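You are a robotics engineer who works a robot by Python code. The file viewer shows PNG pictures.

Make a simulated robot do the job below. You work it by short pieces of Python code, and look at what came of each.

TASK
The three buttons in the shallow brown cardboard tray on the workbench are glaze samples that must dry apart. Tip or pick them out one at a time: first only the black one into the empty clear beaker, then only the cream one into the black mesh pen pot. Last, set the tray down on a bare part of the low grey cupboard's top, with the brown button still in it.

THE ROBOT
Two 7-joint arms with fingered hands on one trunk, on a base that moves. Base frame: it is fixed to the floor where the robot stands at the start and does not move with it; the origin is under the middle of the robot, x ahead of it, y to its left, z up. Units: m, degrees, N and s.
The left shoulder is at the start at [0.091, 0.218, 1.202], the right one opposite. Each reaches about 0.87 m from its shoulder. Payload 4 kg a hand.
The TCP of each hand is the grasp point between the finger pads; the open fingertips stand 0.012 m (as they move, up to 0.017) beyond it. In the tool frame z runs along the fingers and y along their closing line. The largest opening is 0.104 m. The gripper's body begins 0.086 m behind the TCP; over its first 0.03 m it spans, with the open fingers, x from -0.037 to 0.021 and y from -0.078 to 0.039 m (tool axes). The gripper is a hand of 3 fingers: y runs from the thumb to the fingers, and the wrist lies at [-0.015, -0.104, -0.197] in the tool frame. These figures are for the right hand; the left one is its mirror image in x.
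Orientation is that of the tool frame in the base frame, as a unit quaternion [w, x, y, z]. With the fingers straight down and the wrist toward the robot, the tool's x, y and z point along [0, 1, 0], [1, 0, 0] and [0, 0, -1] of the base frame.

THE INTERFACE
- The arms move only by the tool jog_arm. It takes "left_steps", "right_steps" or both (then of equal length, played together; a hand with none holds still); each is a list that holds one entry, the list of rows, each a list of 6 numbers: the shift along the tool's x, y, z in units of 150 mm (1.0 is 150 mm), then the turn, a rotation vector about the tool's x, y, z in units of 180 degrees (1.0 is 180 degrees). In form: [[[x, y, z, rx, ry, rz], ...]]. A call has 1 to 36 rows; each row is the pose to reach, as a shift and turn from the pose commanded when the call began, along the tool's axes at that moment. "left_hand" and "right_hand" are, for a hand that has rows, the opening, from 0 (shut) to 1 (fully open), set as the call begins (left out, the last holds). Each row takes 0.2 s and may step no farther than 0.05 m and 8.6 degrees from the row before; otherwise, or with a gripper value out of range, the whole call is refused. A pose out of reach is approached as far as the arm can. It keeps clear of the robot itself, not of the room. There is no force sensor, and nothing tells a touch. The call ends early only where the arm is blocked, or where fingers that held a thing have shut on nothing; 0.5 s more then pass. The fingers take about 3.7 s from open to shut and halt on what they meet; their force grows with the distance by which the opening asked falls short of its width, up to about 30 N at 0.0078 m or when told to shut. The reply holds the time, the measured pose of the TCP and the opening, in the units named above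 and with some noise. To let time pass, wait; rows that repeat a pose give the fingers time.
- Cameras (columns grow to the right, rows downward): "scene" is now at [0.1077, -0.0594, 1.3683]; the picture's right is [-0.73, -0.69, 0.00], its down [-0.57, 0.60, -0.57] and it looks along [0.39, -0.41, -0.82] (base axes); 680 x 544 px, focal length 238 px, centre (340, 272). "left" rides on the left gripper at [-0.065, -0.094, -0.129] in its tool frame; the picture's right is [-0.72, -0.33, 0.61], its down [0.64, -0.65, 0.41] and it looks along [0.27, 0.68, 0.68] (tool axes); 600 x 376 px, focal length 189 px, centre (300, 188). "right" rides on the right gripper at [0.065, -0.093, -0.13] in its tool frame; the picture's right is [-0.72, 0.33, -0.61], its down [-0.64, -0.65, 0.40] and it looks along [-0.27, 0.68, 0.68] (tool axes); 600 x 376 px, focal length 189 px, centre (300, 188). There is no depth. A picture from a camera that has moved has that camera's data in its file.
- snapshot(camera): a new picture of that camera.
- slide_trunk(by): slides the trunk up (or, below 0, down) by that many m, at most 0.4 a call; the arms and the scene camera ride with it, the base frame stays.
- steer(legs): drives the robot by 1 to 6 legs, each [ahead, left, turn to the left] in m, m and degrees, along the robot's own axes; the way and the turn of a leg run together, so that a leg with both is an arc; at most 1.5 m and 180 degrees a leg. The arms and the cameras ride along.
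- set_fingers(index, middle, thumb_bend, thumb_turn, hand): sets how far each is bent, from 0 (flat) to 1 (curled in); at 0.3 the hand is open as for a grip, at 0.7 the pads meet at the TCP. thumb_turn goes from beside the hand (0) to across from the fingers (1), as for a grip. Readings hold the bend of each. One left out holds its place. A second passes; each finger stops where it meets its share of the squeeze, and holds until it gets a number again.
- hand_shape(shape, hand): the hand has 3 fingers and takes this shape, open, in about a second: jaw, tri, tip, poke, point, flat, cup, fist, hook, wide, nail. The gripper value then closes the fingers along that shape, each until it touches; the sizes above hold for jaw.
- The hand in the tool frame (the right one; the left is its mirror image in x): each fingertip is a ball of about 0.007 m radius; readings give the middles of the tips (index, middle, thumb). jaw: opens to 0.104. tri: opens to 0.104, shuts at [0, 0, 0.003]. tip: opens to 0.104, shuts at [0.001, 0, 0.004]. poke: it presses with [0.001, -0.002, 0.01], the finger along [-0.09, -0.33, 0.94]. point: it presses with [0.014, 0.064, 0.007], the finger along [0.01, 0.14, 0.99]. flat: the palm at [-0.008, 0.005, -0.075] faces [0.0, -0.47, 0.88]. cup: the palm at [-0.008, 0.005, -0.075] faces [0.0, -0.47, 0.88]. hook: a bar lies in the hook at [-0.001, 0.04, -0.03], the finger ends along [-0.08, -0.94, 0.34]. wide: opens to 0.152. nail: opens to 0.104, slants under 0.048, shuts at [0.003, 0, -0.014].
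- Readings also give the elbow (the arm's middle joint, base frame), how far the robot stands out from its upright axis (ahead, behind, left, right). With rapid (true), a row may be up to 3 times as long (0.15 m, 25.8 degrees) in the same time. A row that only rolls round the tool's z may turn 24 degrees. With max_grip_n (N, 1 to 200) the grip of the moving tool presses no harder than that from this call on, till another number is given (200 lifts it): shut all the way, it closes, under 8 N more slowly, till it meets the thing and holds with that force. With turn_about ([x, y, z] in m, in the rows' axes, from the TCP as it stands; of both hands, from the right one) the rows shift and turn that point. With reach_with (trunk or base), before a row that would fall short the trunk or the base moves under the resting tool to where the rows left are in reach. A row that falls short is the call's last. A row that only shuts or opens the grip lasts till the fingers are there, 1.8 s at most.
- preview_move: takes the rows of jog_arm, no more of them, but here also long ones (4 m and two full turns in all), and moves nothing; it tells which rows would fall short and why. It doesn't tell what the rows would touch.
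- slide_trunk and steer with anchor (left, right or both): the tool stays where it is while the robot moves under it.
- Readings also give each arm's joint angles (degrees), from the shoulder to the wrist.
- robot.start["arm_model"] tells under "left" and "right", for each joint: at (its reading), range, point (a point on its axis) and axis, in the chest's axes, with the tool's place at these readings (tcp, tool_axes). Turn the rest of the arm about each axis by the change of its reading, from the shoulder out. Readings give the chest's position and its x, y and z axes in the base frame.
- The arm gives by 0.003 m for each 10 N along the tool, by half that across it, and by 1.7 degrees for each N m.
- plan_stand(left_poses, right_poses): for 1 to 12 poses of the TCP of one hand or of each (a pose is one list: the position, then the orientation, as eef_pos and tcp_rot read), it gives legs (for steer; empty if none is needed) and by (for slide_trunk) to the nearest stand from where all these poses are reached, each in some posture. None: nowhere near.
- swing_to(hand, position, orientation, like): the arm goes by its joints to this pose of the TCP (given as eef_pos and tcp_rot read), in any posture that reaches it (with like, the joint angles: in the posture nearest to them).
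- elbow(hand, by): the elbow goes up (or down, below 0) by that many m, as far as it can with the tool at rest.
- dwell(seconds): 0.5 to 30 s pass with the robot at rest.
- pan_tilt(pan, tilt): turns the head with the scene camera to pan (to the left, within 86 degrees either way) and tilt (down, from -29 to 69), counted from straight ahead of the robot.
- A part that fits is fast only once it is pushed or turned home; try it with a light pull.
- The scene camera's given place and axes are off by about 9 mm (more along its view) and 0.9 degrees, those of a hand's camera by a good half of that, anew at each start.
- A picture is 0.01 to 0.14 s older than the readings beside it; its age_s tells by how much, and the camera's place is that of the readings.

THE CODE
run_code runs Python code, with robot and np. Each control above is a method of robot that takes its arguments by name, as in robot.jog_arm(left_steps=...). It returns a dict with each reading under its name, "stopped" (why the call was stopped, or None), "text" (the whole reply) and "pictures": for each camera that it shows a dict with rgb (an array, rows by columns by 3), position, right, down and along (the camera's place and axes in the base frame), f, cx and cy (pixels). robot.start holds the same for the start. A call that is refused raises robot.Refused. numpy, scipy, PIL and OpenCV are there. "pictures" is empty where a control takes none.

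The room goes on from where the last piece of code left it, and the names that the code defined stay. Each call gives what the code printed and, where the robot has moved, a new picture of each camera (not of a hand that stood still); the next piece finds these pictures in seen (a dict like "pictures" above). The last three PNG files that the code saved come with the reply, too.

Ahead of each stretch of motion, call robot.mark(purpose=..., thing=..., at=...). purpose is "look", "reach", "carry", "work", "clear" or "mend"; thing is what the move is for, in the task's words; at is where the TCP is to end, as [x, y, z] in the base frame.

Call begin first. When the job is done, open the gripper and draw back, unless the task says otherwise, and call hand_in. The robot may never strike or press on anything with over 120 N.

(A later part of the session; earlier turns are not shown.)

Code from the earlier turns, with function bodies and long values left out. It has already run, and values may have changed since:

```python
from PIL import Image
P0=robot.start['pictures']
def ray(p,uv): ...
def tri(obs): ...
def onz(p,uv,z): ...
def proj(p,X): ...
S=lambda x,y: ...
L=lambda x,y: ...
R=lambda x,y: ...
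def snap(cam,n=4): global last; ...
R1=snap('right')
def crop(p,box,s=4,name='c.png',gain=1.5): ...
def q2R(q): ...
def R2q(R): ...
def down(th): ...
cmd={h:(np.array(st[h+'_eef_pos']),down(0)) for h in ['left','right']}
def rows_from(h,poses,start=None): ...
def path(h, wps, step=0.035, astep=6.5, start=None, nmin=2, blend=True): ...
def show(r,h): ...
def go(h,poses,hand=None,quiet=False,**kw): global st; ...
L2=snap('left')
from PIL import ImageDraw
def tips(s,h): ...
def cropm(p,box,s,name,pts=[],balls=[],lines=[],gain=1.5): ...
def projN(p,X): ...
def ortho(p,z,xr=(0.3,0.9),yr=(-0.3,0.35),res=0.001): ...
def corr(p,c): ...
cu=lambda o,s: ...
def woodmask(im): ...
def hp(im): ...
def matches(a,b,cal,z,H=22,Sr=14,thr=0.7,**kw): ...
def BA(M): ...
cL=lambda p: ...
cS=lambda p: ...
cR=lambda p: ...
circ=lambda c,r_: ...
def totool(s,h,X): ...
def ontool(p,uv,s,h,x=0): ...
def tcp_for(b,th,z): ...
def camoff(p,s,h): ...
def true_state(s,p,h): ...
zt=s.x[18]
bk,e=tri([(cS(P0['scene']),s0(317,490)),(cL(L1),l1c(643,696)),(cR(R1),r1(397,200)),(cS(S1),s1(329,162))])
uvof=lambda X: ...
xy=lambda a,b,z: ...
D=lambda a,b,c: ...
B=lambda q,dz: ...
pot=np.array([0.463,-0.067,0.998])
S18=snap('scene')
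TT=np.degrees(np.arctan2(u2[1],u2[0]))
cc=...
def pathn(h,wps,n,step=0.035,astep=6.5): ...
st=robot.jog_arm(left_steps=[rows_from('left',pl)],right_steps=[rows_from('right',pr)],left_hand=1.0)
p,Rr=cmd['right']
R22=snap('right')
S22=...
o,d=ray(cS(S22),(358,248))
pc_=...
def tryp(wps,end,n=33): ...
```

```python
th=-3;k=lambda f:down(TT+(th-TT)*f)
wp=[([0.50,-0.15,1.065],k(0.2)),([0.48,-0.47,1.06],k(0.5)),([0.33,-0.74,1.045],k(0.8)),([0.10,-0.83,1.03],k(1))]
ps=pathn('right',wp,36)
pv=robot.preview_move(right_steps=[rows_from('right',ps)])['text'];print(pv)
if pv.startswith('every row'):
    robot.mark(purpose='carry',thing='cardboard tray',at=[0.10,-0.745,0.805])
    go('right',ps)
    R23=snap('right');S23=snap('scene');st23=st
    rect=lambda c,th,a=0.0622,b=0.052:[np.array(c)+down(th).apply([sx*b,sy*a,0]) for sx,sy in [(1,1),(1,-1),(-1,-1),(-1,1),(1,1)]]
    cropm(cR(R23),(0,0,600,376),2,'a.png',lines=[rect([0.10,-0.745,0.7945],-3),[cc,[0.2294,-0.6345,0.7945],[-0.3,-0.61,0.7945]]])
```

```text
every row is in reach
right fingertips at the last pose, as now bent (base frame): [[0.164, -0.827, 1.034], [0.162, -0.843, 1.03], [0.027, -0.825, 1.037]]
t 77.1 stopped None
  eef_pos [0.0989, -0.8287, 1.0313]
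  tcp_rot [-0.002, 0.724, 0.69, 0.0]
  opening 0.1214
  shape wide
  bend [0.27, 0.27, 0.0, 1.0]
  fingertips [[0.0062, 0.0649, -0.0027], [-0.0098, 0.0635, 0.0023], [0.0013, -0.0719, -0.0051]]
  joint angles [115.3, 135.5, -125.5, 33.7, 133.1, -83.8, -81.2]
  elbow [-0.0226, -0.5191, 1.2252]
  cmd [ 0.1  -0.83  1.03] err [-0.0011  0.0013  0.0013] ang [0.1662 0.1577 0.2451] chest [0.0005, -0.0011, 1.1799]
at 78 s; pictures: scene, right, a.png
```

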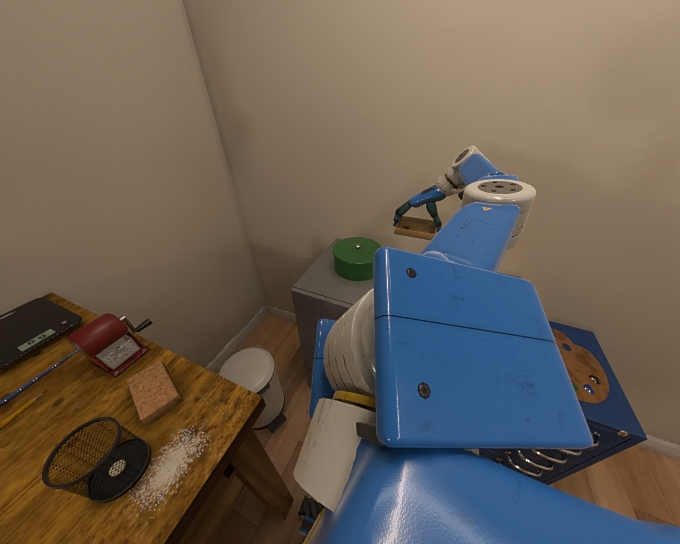

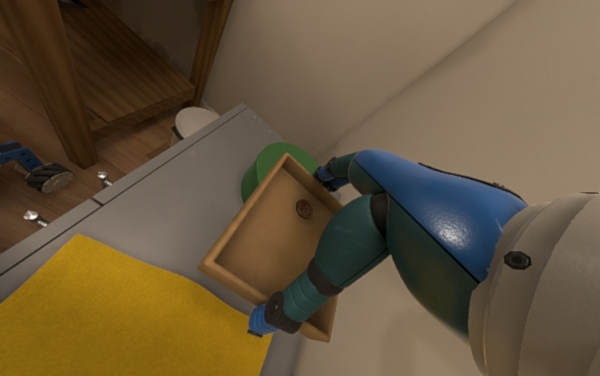

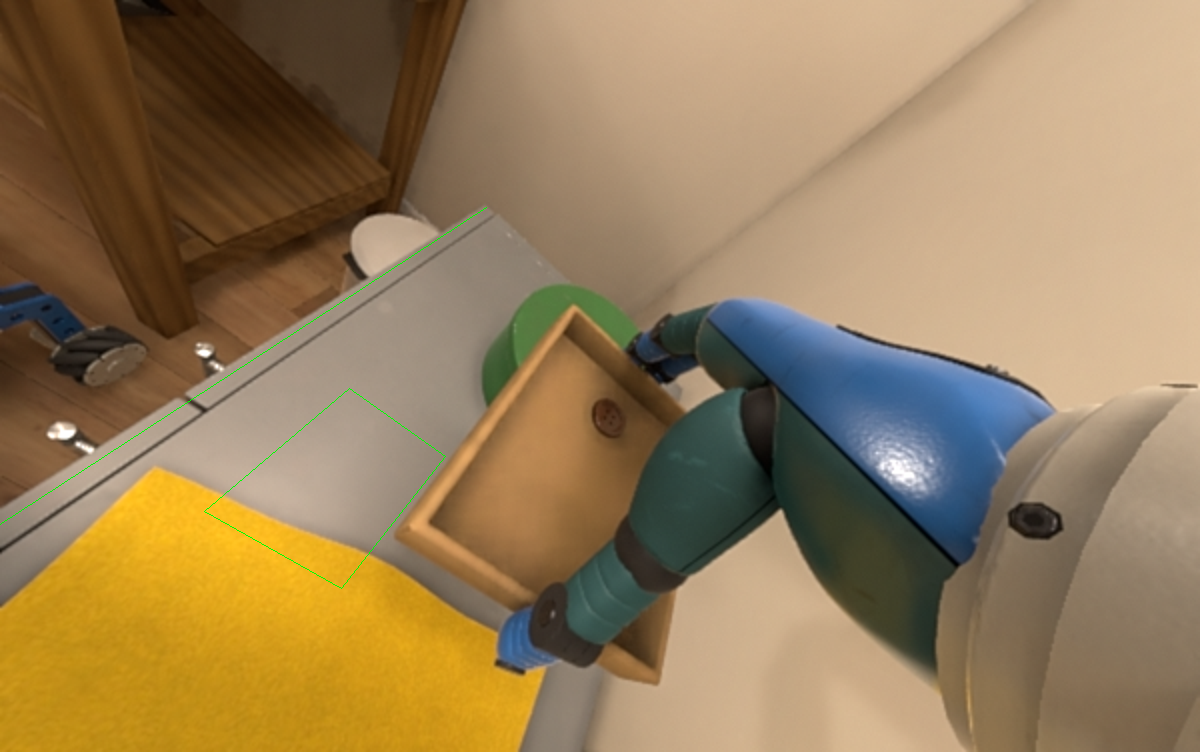

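```python
cc,e=tri([(cS(P0['scene']),(290+438/5,130+376/5)),(cR(R1),(150+682/5,220+496/5)),(cL(L2),(280+162/4,243/4)),(cS(S18),(599.5,317)),(cR(R23),(242.5,102.5)),(cS(S23),(291,290.5))]);print(cc,e)
ZC=cc[2]
def omap(p,z,name,polys=[],xr=(-0.1,0.55),yr=(-1.1,-0.58),res=0.0006):
    im,W=ortho(p,z,xr,yr,res);im=Image.fromarray(np.clip(im*1.5,0,255).astype(np.uint8));d=ImageDraw.Draw(im)
    f=lambda X:((yr[1]-X[1])/res,(xr[1]-X[0])/res)
    for x in np.arange(-0.1,0.56,0.1):
        for y in np.arange(-1.1,-0.57,0.1):
            a=f((x,y));d.ellipse([a[0]-2,a[1]-2,a[0]+2,a[1]+2],fill='red');d.text((a[0]+3,a[1]),'%.1f,%.1f'%(x,y),fill='red')
    for pl_ in polys: d.line([f(X) for X in pl_],fill='cyan')
    im.save(name)
tub=np.array([0.305,-0.868,ZC])
spot=np.array([0.165,-0.728,ZC])
omap(cR(R23),ZC,'a.png',[rect(spot,-3),circ(tub,0.09)])
cropm(cS(S23),(280,215,400,320),9,'b.png',lines=[circ(tub,0.09),circ(tub+[0,0,0.085],0.09),rect(spot,-3)])
```

```text
[ 0.4914 -0.644   0.7965] [np.float64(0.0019), np.float64(0.0002), np.float64(0.002), np.float64(0.0008), np.float64(0.0011), np.float64(0.0016)]
at 78 s; pictures: a.png, b.png
```

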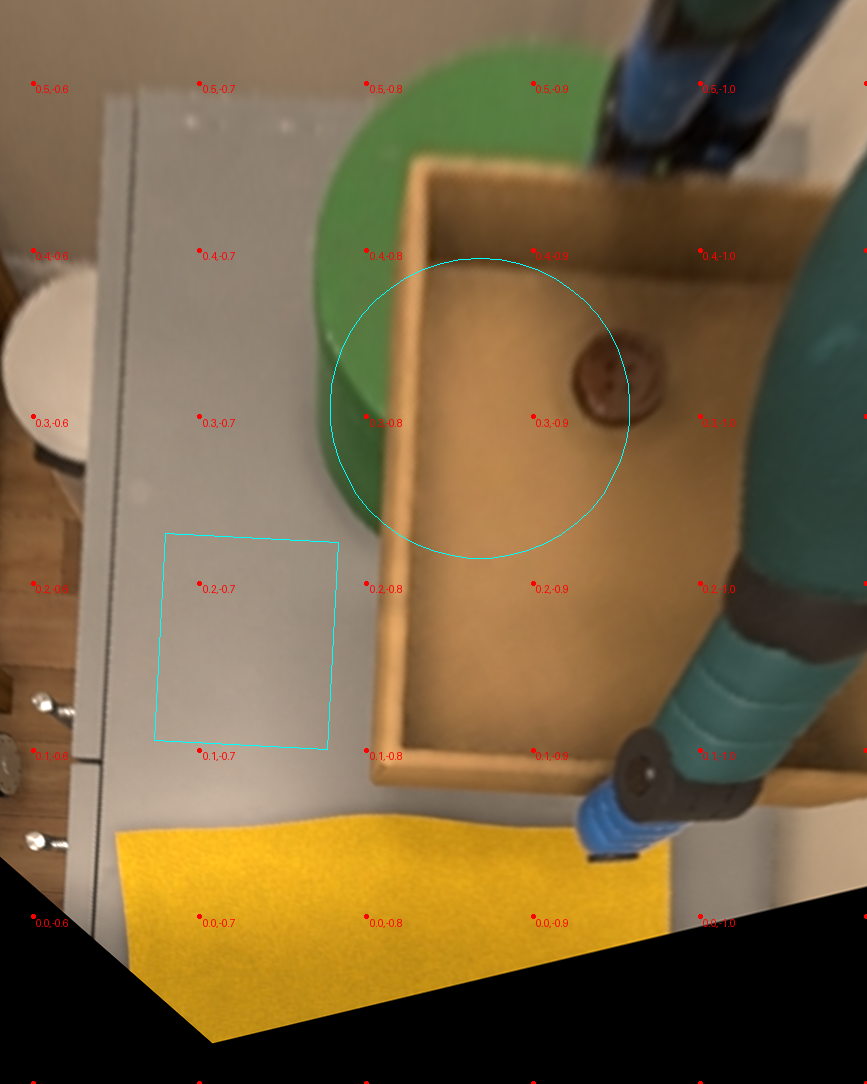

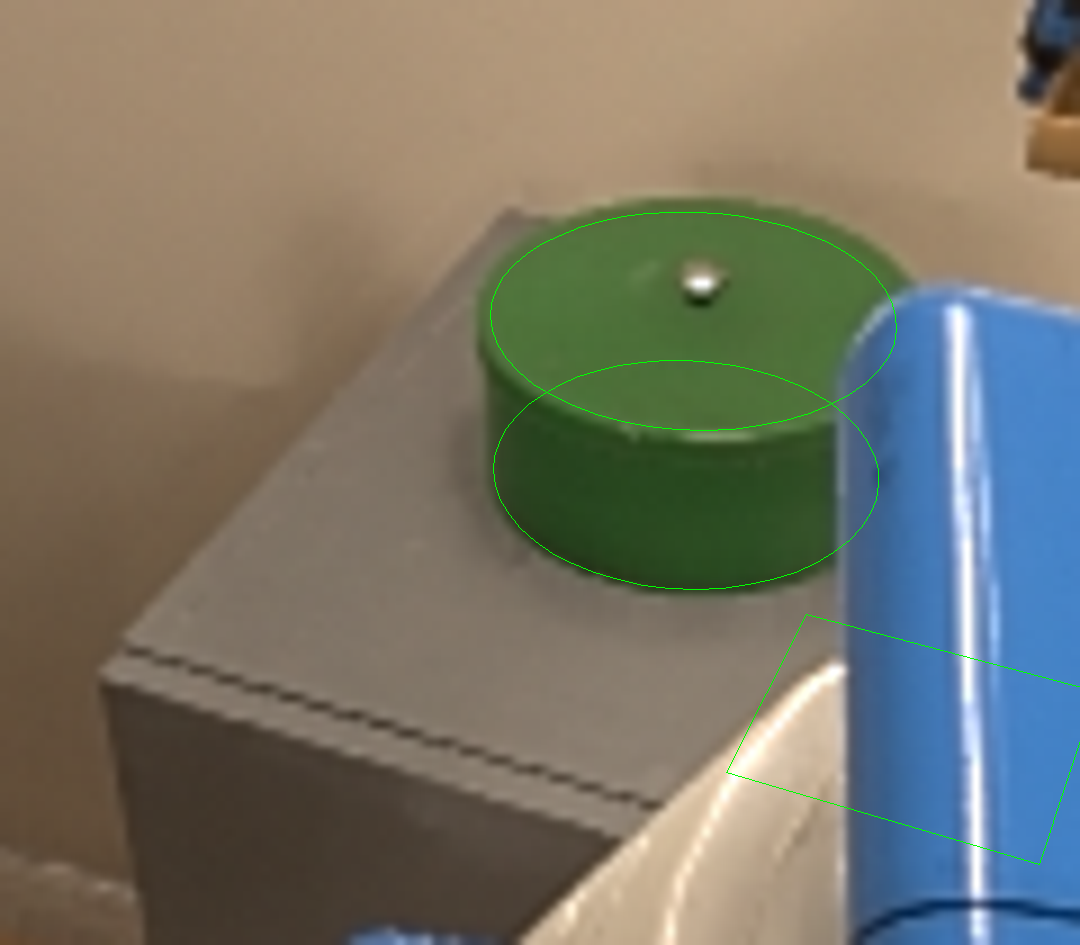

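```python
spot=np.array([0.160,-0.725,ZC]);tub=np.array([0.302,-0.868,ZC])
robot.mark(purpose='carry',thing='cardboard tray',at=[0.160,-0.725,0.807])
ps=pathn('right',[([0.15,-0.738,0.925],down(-3)),([0.160,-0.725,0.87],down(-3)),([0.160,-0.725,0.822],down(-3))],13)
pv=robot.preview_move(right_steps=[rows_from('right',ps+[([0.160,-0.725,0.795],down(-3))])])['text'];print(pv)
if pv.startswith('every row'):
    go('right',ps)
    R24=snap('right');st24=st
    cropm(cR(R24),(0,0,400,376),3,'a.png',lines=[rect(spot,-3),circ(tub,0.097)],pts=[onz(cR(R23),(103,205),ZC),onz(cR(R23),(78,233.5),ZC),cc])
    crop(R23,(50,170,150,250),8,'b.png')
```

```text
right hand would fall short: row 11, 12, 13, 14 (row 11: joint 2, 3 at its end (1 is at the shoulder); short by 0.003 m and 0.0 degrees; another posture of the arm reaches the last pose; with reach_with the robot looks for a place from which the rows are in reach)
right fingertips at the last pose, as now bent (base frame): [[0.224, -0.722, 0.799], [0.222, -0.738, 0.795], [0.087, -0.72, 0.802]]
at 78 s; pictures: scene
```

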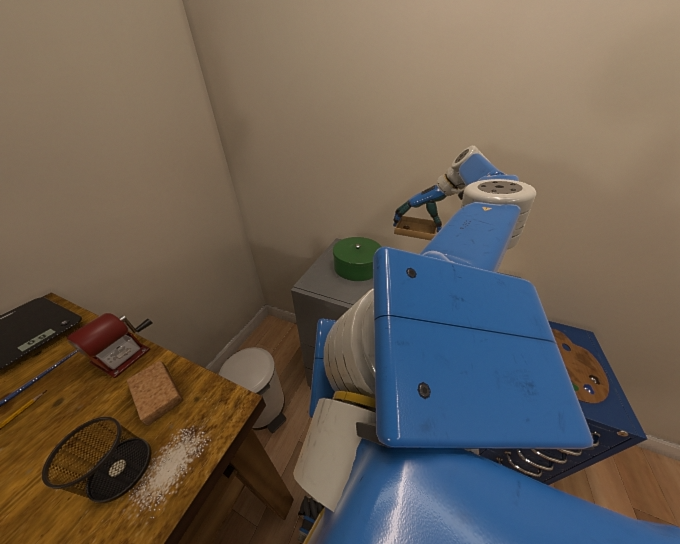

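```python
ps=pathn('right',[([0.148,-0.742,0.975],down(-3)),([0.160,-0.725,0.915],down(-3))],9)
pv=robot.preview_move(right_steps=[rows_from('right',ps+[([0.160,-0.725,0.885],down(-3)),([0.160,-0.725,1.03],down(-3))])])['text'];print(pv)
if pv.startswith('every row'):
    go('right',ps)
    R24=snap('right');st24=st
    cropm(cR(R24),(0,0,400,376),3,'a.png',lines=[rect(spot,-3),circ(tub,0.097)],pts=[onz(cR(R23),(103,205),ZC),onz(cR(R23),(78,233.5),ZC),cc])
    crop(R23,(50,170,150,250),8,'b.png')
```

```text
every row is in reach
right fingertips at the last pose, as now bent (base frame): [[0.224, -0.722, 1.034], [0.222, -0.738, 1.03], [0.087, -0.72, 1.037]]
t 81.9 stopped None
  eef_pos [0.1583, -0.7243, 0.918]
  tcp_rot [-0.002, 0.724, 0.69, 0.0]
  opening 0.1214
  shape wide
  bend [0.27, 0.27, 0.0, 1.0]
  fingertips [[0.0062, 0.0649, -0.0027], [-0.0098, 0.0635, 0.0023], [0.0013, -0.0719, -0.0051]]
  joint angles [94.2, 146.3, -132.3, 81.3, 146.4, -47.5, -75.4]
  elbow [-0.0907, -0.4772, 1.2454]
  cmd [ 0.16  -0.725  0.915] err [-0.0017  0.0007  0.003 ] ang [0.1662 0.1577 0.2451] chest [0.0003, -0.0005, 1.1802]
at 82 s; pictures: scene, right, a.png, b.png
```

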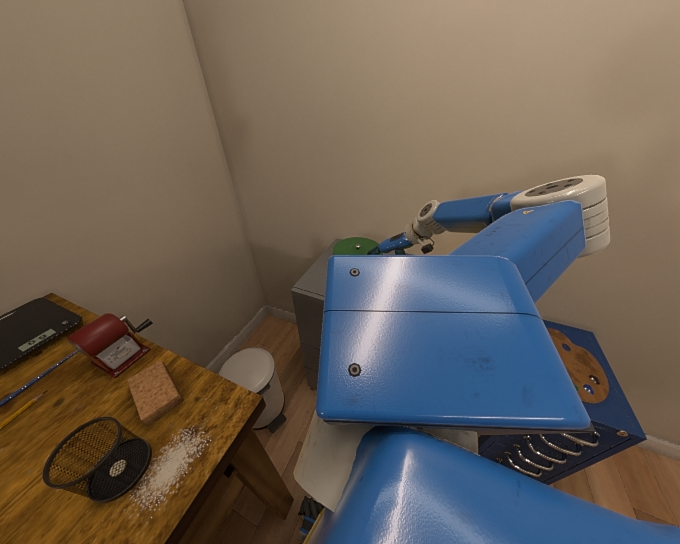

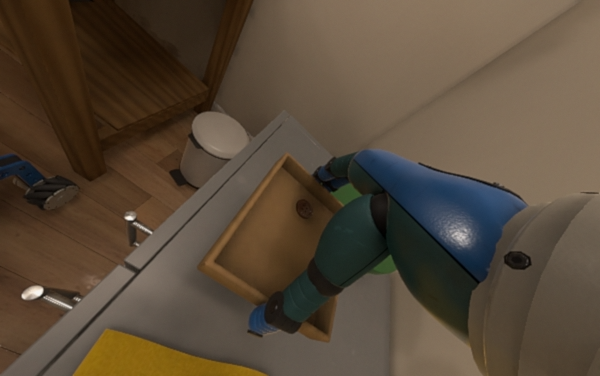

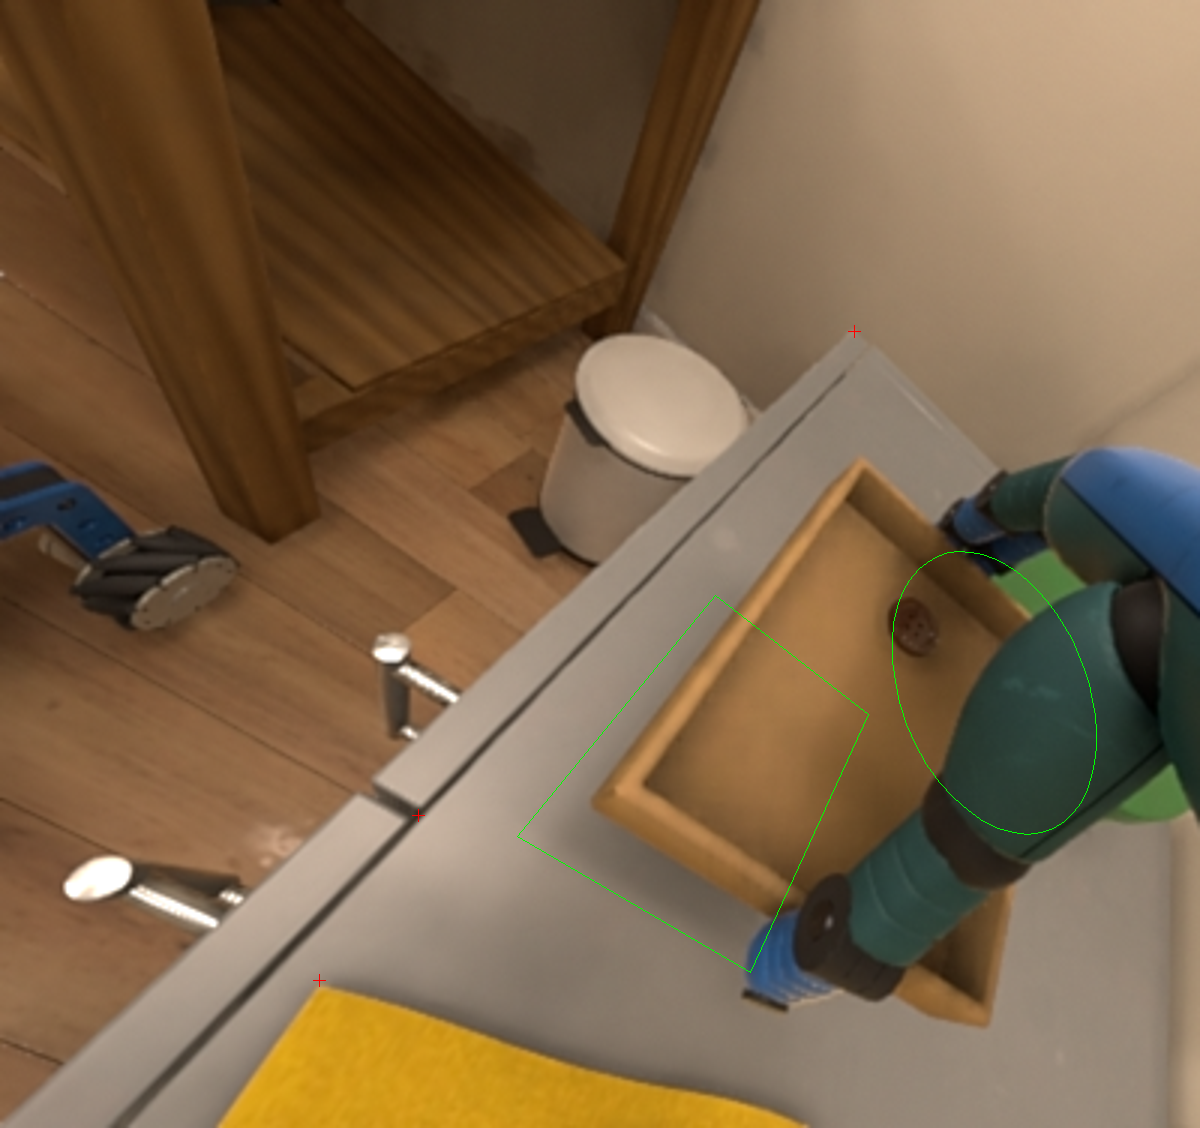

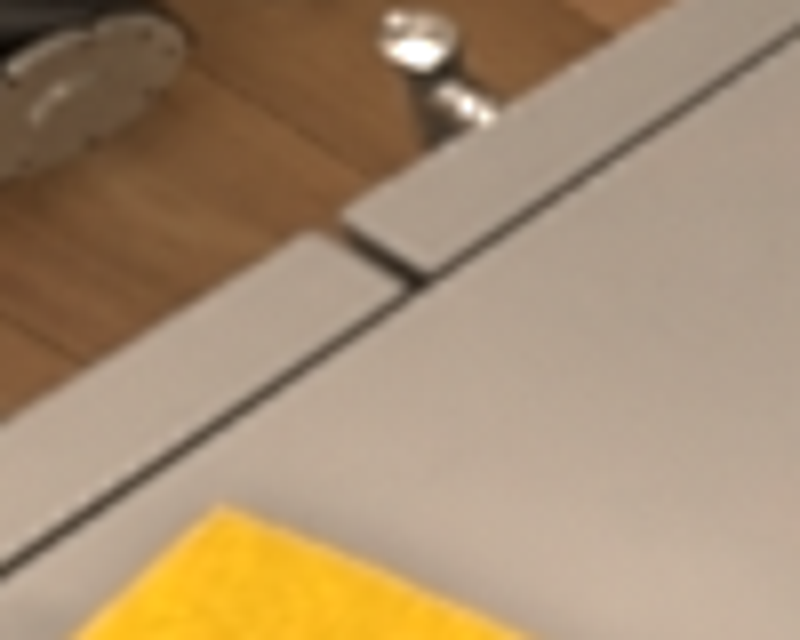

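```python
print(tri([(cR(R23),(50+420/8,170+289/8)),(cR(R24),(418/3,818/3))]),tri([(cR(R23),(50+222/8,170+505/8)),(cR(R24),(320/3,987/3))]))
st=robot.slide_trunk(by=-0.093)
for h in cmd: cmd[h]=(cmd[h][0]+[0,0,-0.093],cmd[h][1])
show(st,'right');show(st,'left')
R25=snap('right');st25=st
cropm(cR(R25),(100,76,400,376),4,'a.png',lines=[rect(spot,-3)],pts=[onz(cR(R24),(418/3,818/3),ZC),cc])
```

```text
(array([ 0.093 , -0.6404,  0.7944]), [np.float64(0.0004), np.float64(0.0004)]) (array([ 0.0501, -0.6512,  0.8034]), [np.float64(0.0001), np.float64(0.0001)])
t 85.8 stopped None
  eef_pos [0.1583, -0.7246, 0.8268]
  tcp_rot [-0.001, 0.724, 0.69, 0.0]
  opening 0.1214
  shape wide
  bend [0.27, 0.27, 0.0, 1.0]
  fingertips [[0.0062, 0.0649, -0.0027], [-0.0098, 0.0635, 0.0023], [0.0013, -0.0719, -0.0051]]
  joint angles [93.5, 146.2, -131.9, 81.5, 146.9, -47.4, -75.5]
  elbow [-0.0925, -0.4784, 1.1578]
  cmd [ 0.16  -0.725  0.822] err [-0.0017  0.0004  0.0048] ang [0.0831 0.0789 0.2451] chest [0.0005, -0.0008, 1.0859]
t 85.8 stopped None
  eef_pos [0.4904, 0.3796, 0.9894]
  tcp_rot [-0.003, 0.819, 0.573, 0.0]
  opening 0.0976
  shape nail
  bend [0.31, 0.93, 0.33, 0.97]
  fingertips [[-0.0006, 0.0582, 0.0017], [0.009, -0.0046, -0.0463], [0.0005, -0.0606, 0.0022]]
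  joint angles [15.3, 71.9, 15.6, 115.0, 81.1, -88.1, 6.6]
  elbow [0.1498, 0.527, 1.0096]
  cmd [0.49  0.38  0.987] err [ 0.0004 -0.0004  0.0024] ang [ 0.2817  0.1973 -0.0441] chest [0.0005, -0.0008, 1.0859]
at 86 s; pictures: scene, right, left, a.png
```

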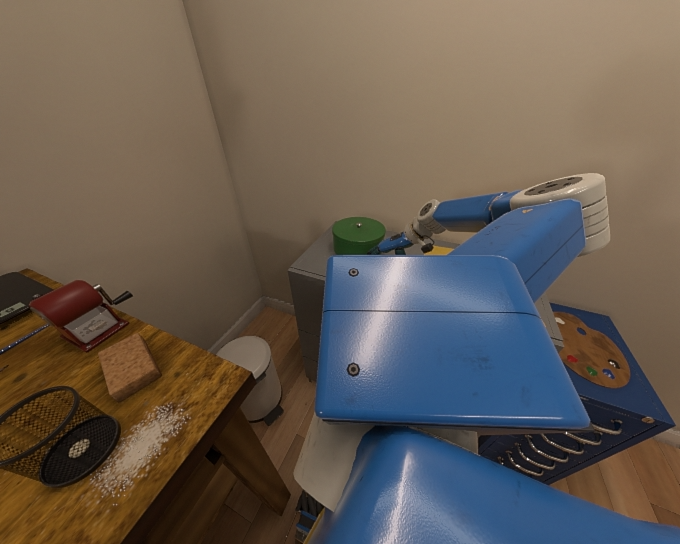

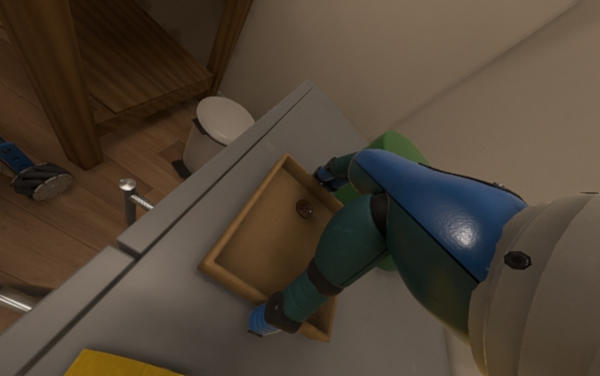

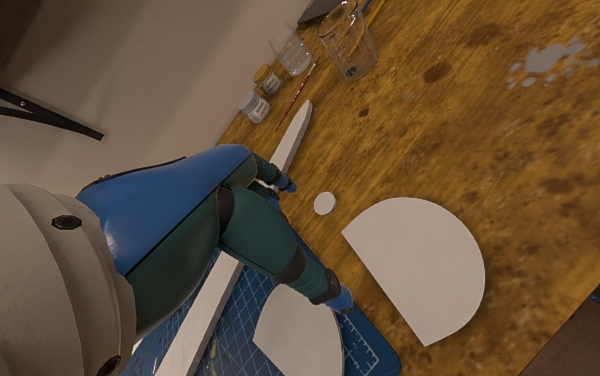

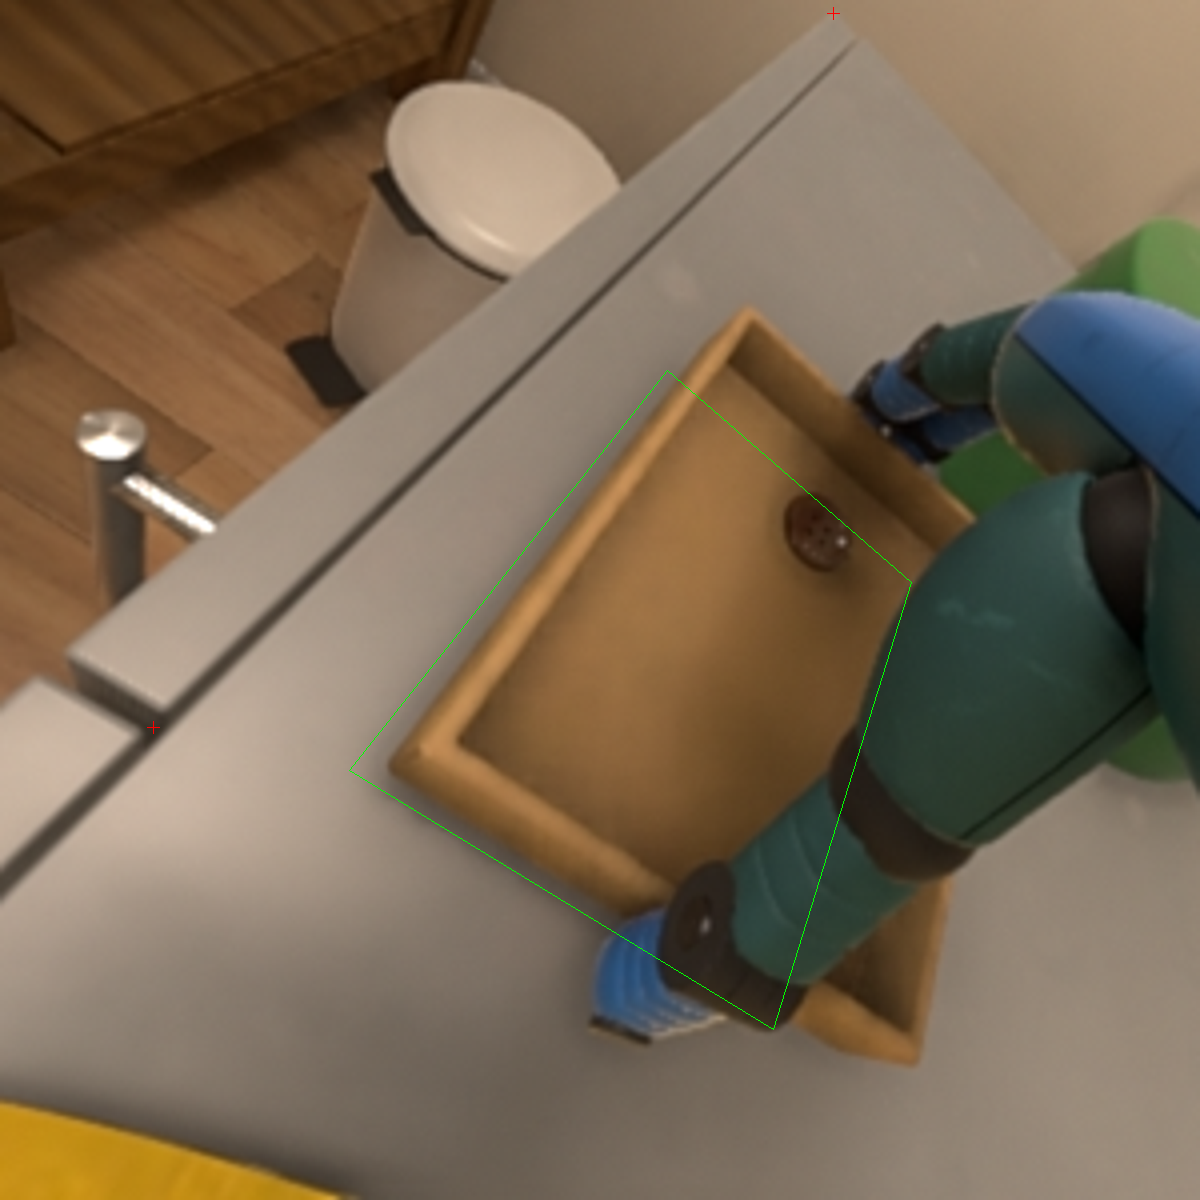

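```python
print(tri([(cR(R23),(50+420/8,170+289/8)),(cR(R24),(418/3,818/3)),(cR(R25),(100+153/4,76+729/4))]),true_state(st,R25,'right')['right_eef_pos'])
p,Rr=cmd['right'];e0=st['right_eef_pos'][2]-p[2]
go('right',[(p-[0,0,z],Rr) for z in [0.004,0.009,0.0135,0.017,0.019,0.02]])
R26=snap('right');print(true_state(st,R26,'right')['right_eef_pos'],e0)
cropm(cR(R26),(100,76,400,376),4,'a.png',lines=[rect(spot,-3)],pts=[onz(cR(R24),(418/3,818/3),ZC),cc])
```

```text
(array([ 0.093 , -0.6404,  0.7945]), [np.float64(0.0004), np.float64(0.0003), np.float64(0.0001)]) [ 0.1578 -0.726   0.8261]
t 89.5 stopped None
  eef_pos [0.1595, -0.7244, 0.807]
  tcp_rot [0.002, 0.723, 0.69, 0.002]
  opening 0.1214
  shape wide
  bend [0.27, 0.27, 0.0, 1.0]
  fingertips [[0.0065, 0.0652, -0.002], [-0.0118, 0.0651, 0.0011], [0.0013, -0.0719, -0.0051]]
  joint angles [97.4, 146.0, -136.1, 79.9, 147.0, -46.4, -77.3]
  elbow [-0.0858, -0.4829, 1.1455]
  cmd [ 0.16  -0.725  0.802] err [-0.0005  0.0006  0.005 ] ang [-0.0085 -0.3242  0.3242] chest [0.0011, 0.0004, 1.0863]
[ 0.158  -0.7247  0.8082] 0.0047999999999999154
at 90 s; pictures: scene, right, a.png
```

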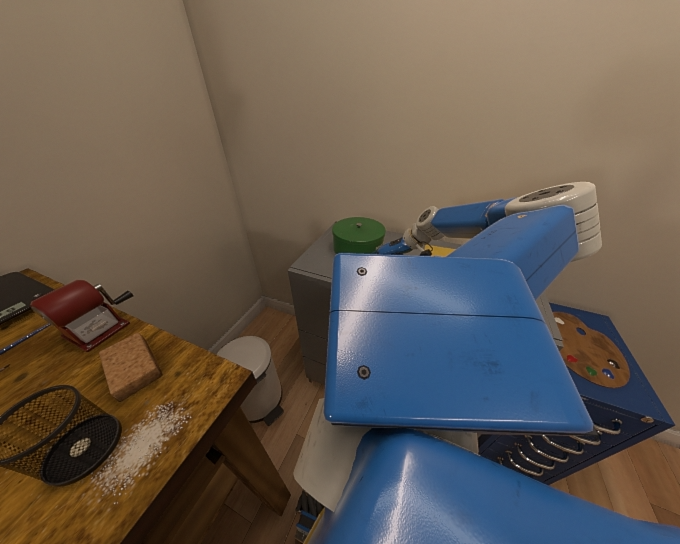

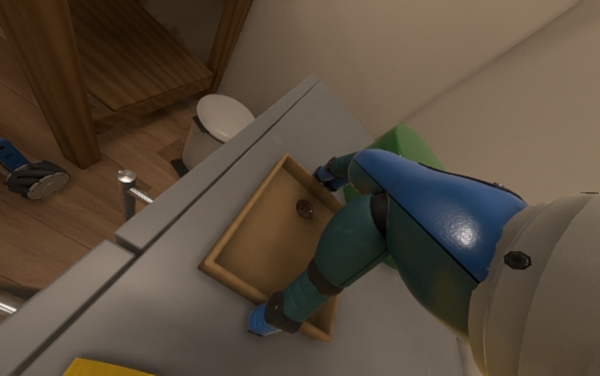

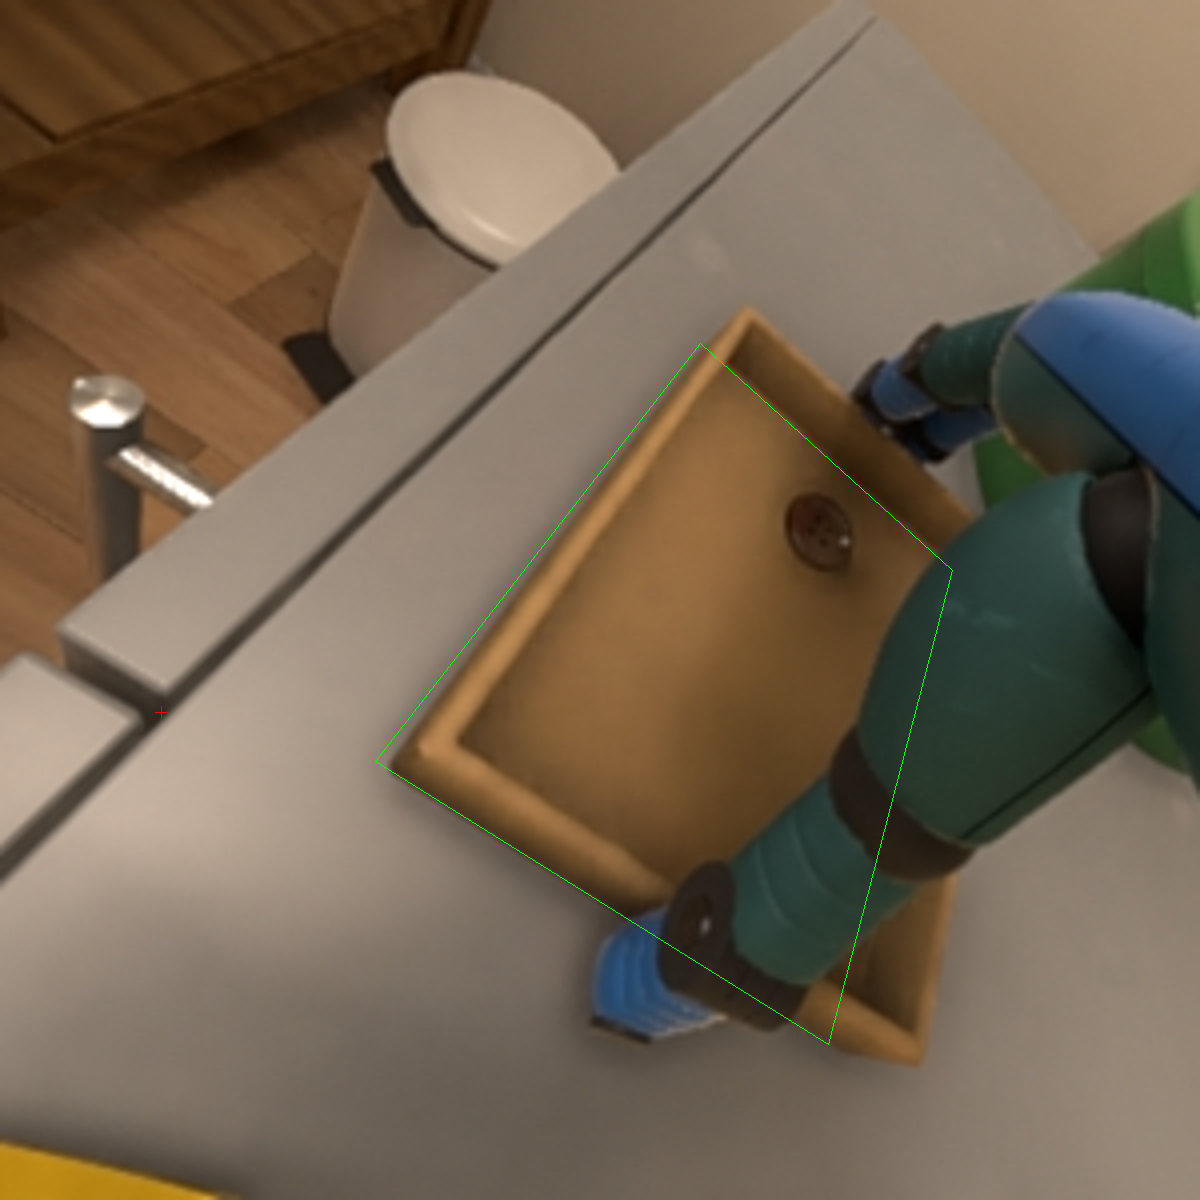

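```python
robot.mark(purpose='clear',thing='cardboard tray',at=[0.17,-0.72,0.94])
go('right',[cmd['right']],hand=0.94)
R27=snap('right')
cropm(cR(R27),(100,76,400,376),4,'a.png',lines=[rect(spot,-3)])
p,Rr=cmd['right']
ps=[(p+[x,0,z],Rr) for x,z in [(0,0.006),(0,0.018),(0,0.038),(0,0.065),(0.003,0.093),(0.006,0.117),(0.009,0.132),(0.01,0.138)]]
print(robot.preview_move(right_steps=[rows_from('right',ps)])['text'])
```

```text
t 91.0 stopped None
  eef_pos [0.1601, -0.725, 0.8061]
  tcp_rot [-0.001, 0.724, 0.69, 0.0]
  opening 0.1437
  shape wide
  bend [0.18, 0.19, 0.0, 1.0]
  fingertips [[0.0062, 0.0781, -0.0111], [-0.0108, 0.0789, -0.0094], [0.0001, -0.0803, -0.0108]]
  joint angles [97.4, 145.7, -136.4, 79.8, 146.9, -46.3, -77.2]
  elbow [-0.0874, -0.4839, 1.1461]
  cmd [ 0.16  -0.725  0.802] err [ 0.0001 -0.      0.0041] ang [0.0831 0.0789 0.2451] chest [0.0013, -0.0008, 1.0866]
every row is in reach
right fingertips at the last pose, as now bent (base frame): [[0.247, -0.723, 0.954], [0.247, -0.74, 0.952], [0.089, -0.721, 0.954]]
at 92 s; pictures: scene, right, a.png
```

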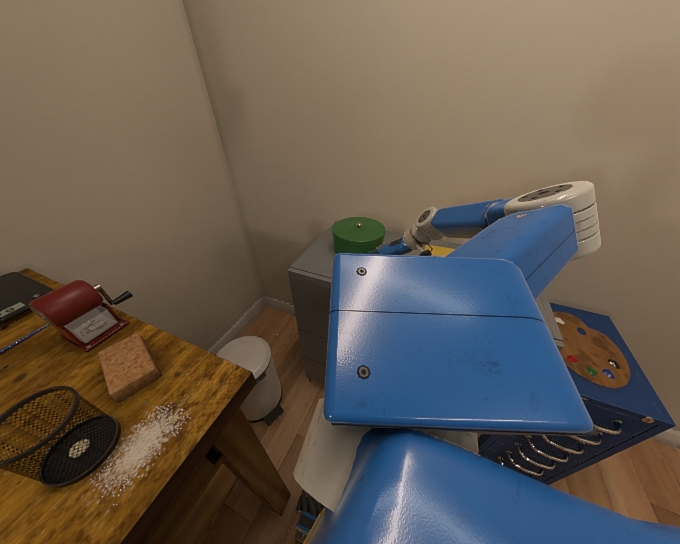

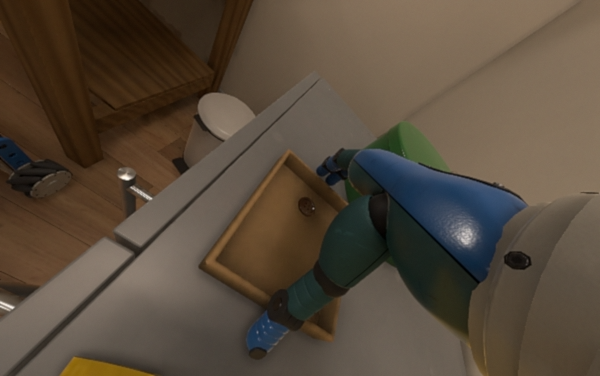

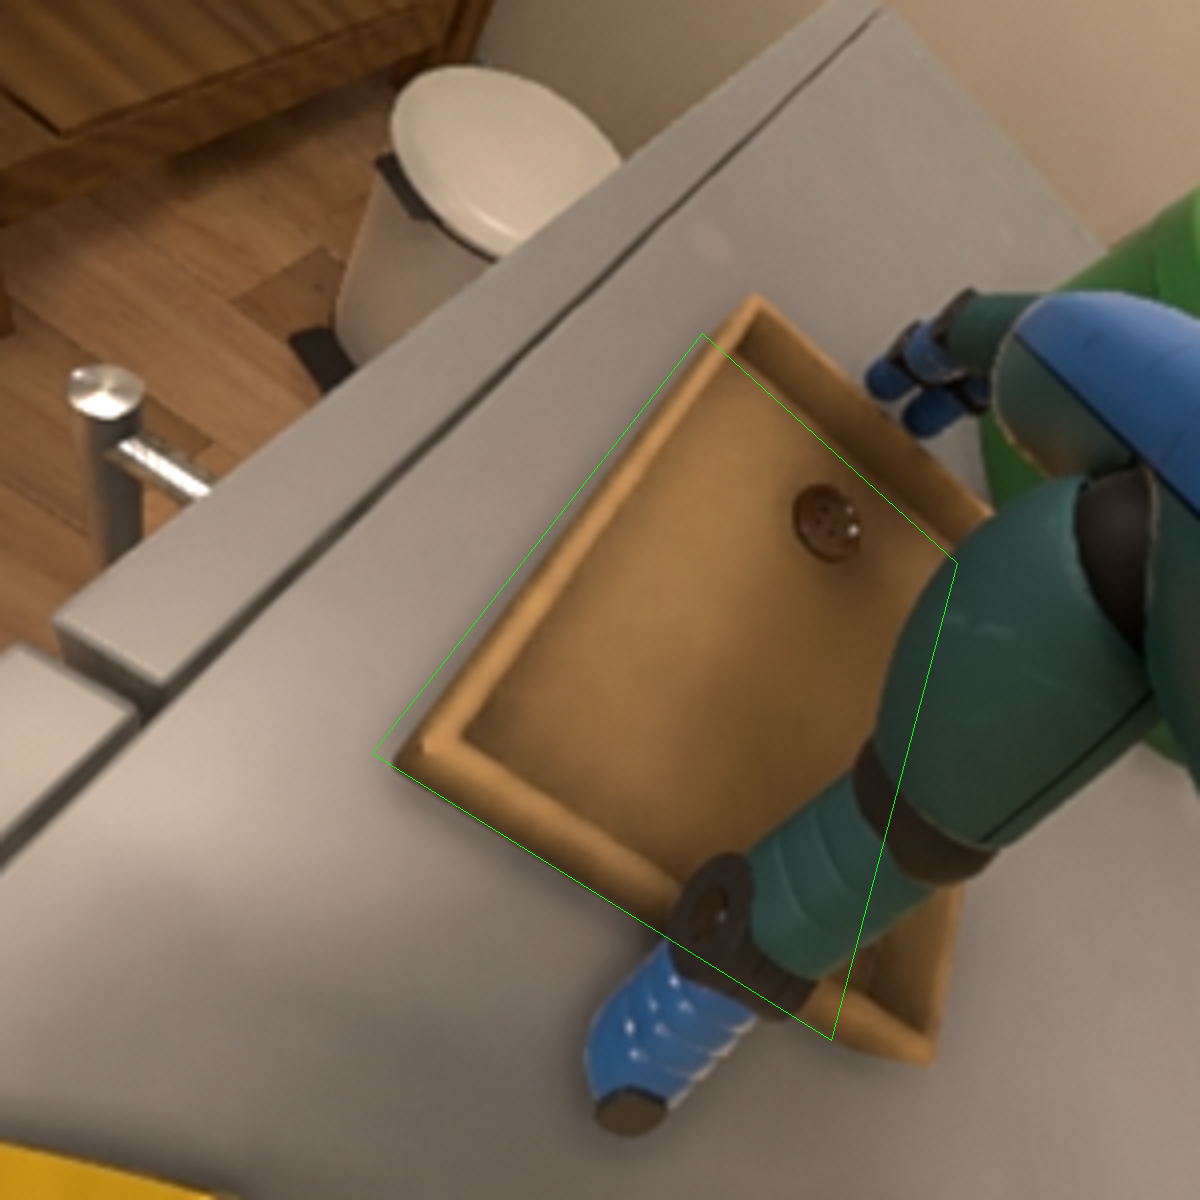

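```python
go('right',ps,hand=1.0)
R28=snap('right');S28=snap('scene');L28=snap('left')
cropm(cR(R28),(40,76,420,376),3,'a.png',lines=[circ(tub,0.097)])
cropm(cS(S28),(0,200,420,520),3,'b.png',lines=[circ(pot,0.04),circ(tub+[0,0,0.085],0.097)])
cropm(cL(L28),(280,0,420,110),6,'c.png',lines=[circ([bk[0],bk[1],zt],0.034)])
```

```text
t 96.3 stopped None
  eef_pos [0.1676, -0.7255, 0.9434]
  tcp_rot [-0.002, 0.724, 0.69, 0.001]
  opening 0.1515
  shape wide
  bend [0.14, 0.16, 0.0, 1.0]
  fingertips [[0.0061, 0.0839, -0.0139], [-0.0111, 0.0834, -0.013], [0.0009, -0.0824, -0.0146]]
  joint angles [72.7, 146.5, -109.5, 83.7, 153.8, -55.4, -70.2]
  elbow [-0.0853, -0.461, 1.2216]
  cmd [ 0.17  -0.725  0.94 ] err [-0.0024 -0.0005  0.0034] ang [0.2451 0.0746 0.2451] chest [0.0006, -0.0003, 1.0863]
at 97 s; pictures: scene, right, a.png, b.png, c.png
```

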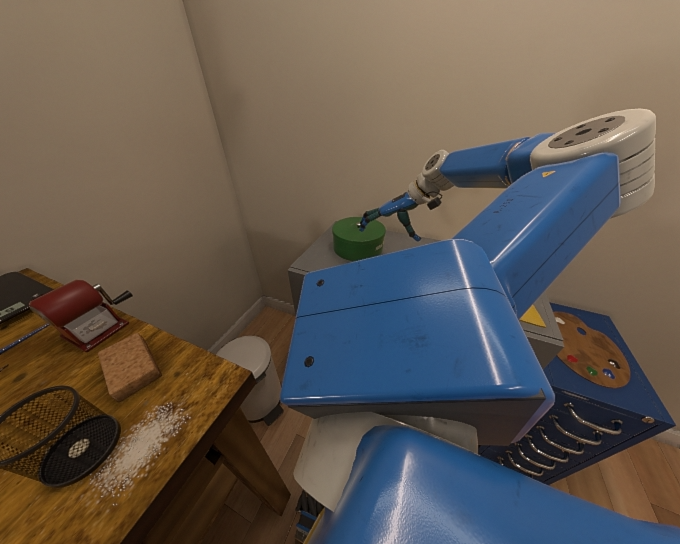

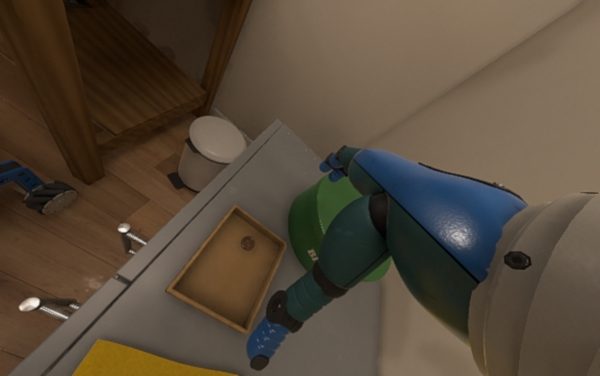

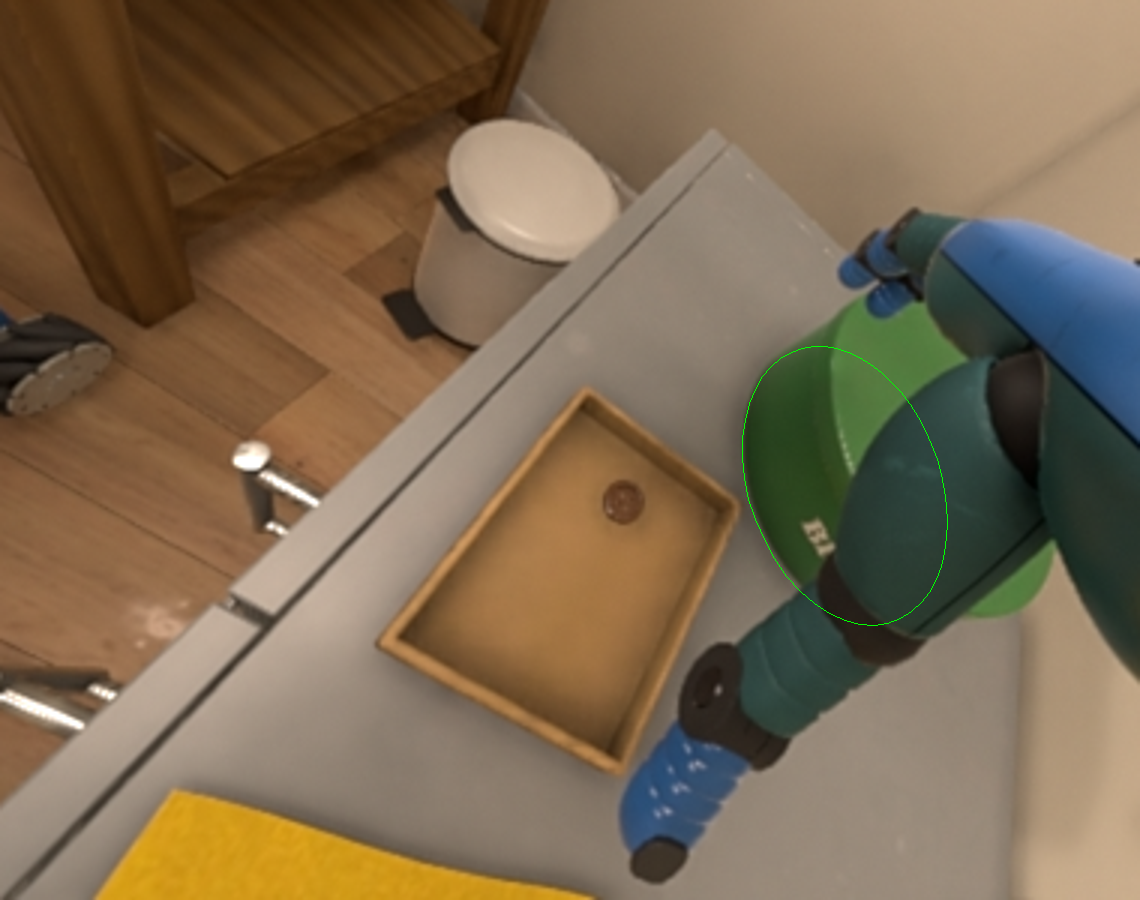

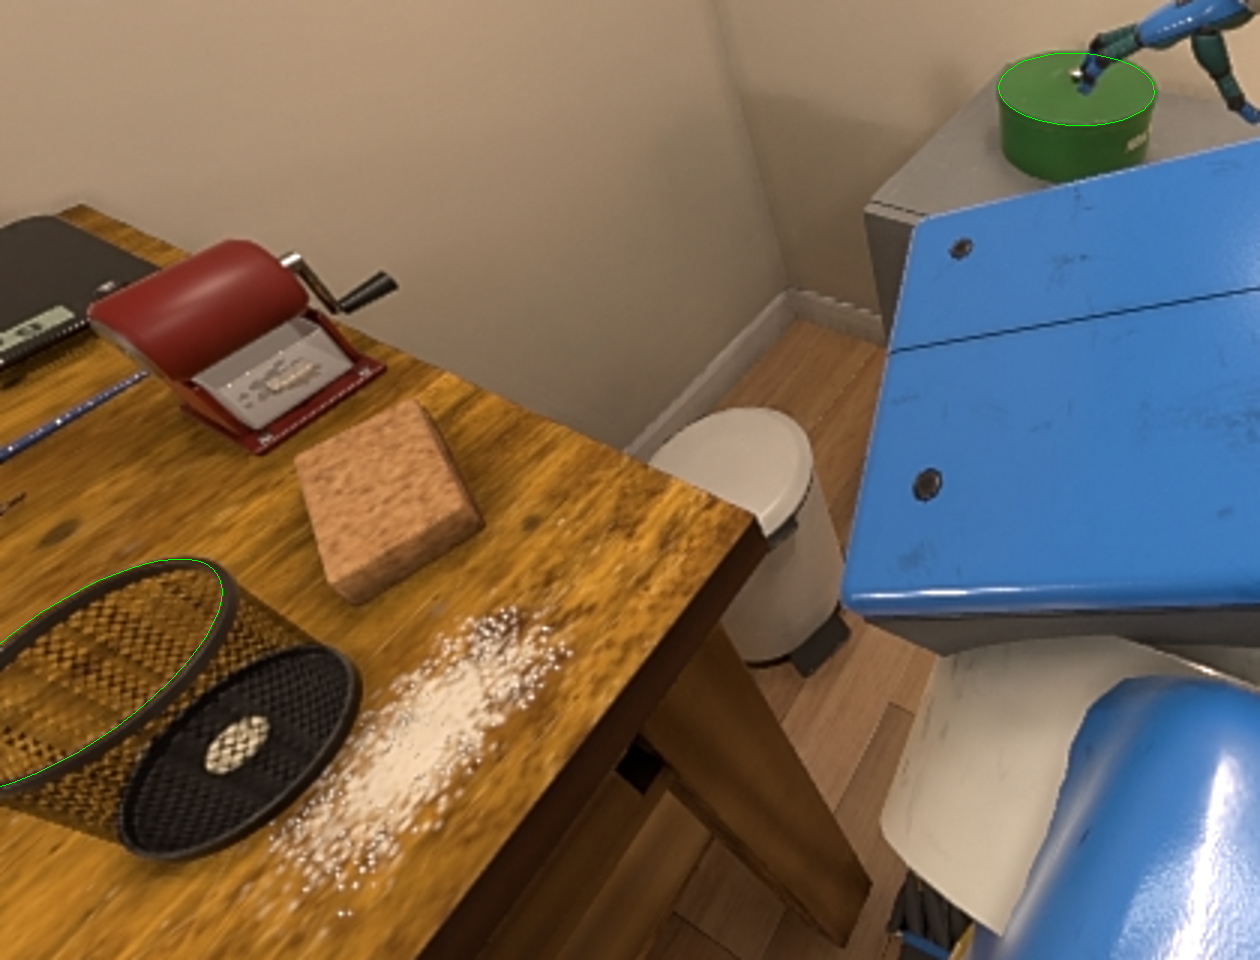

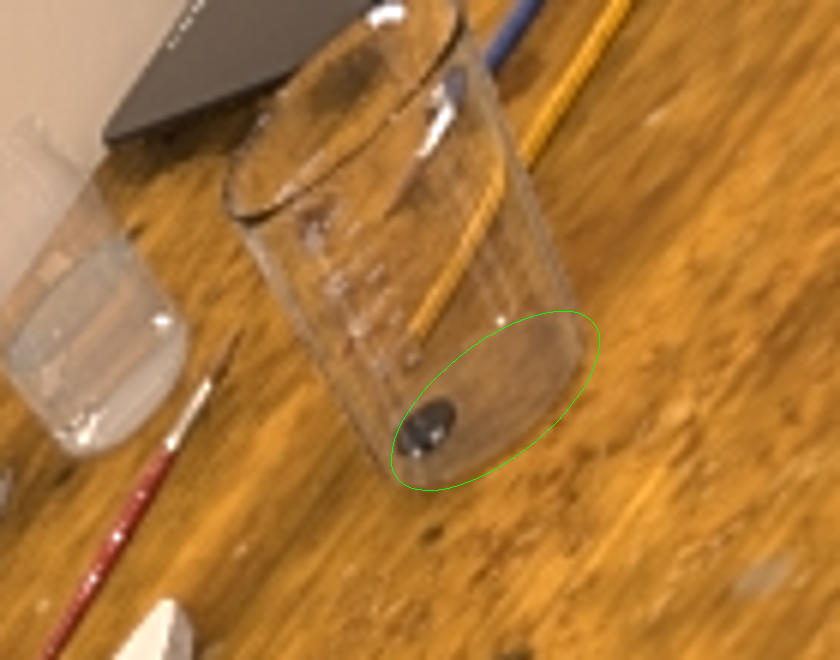

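Request:
hand_in()

```text
Handed in.
```

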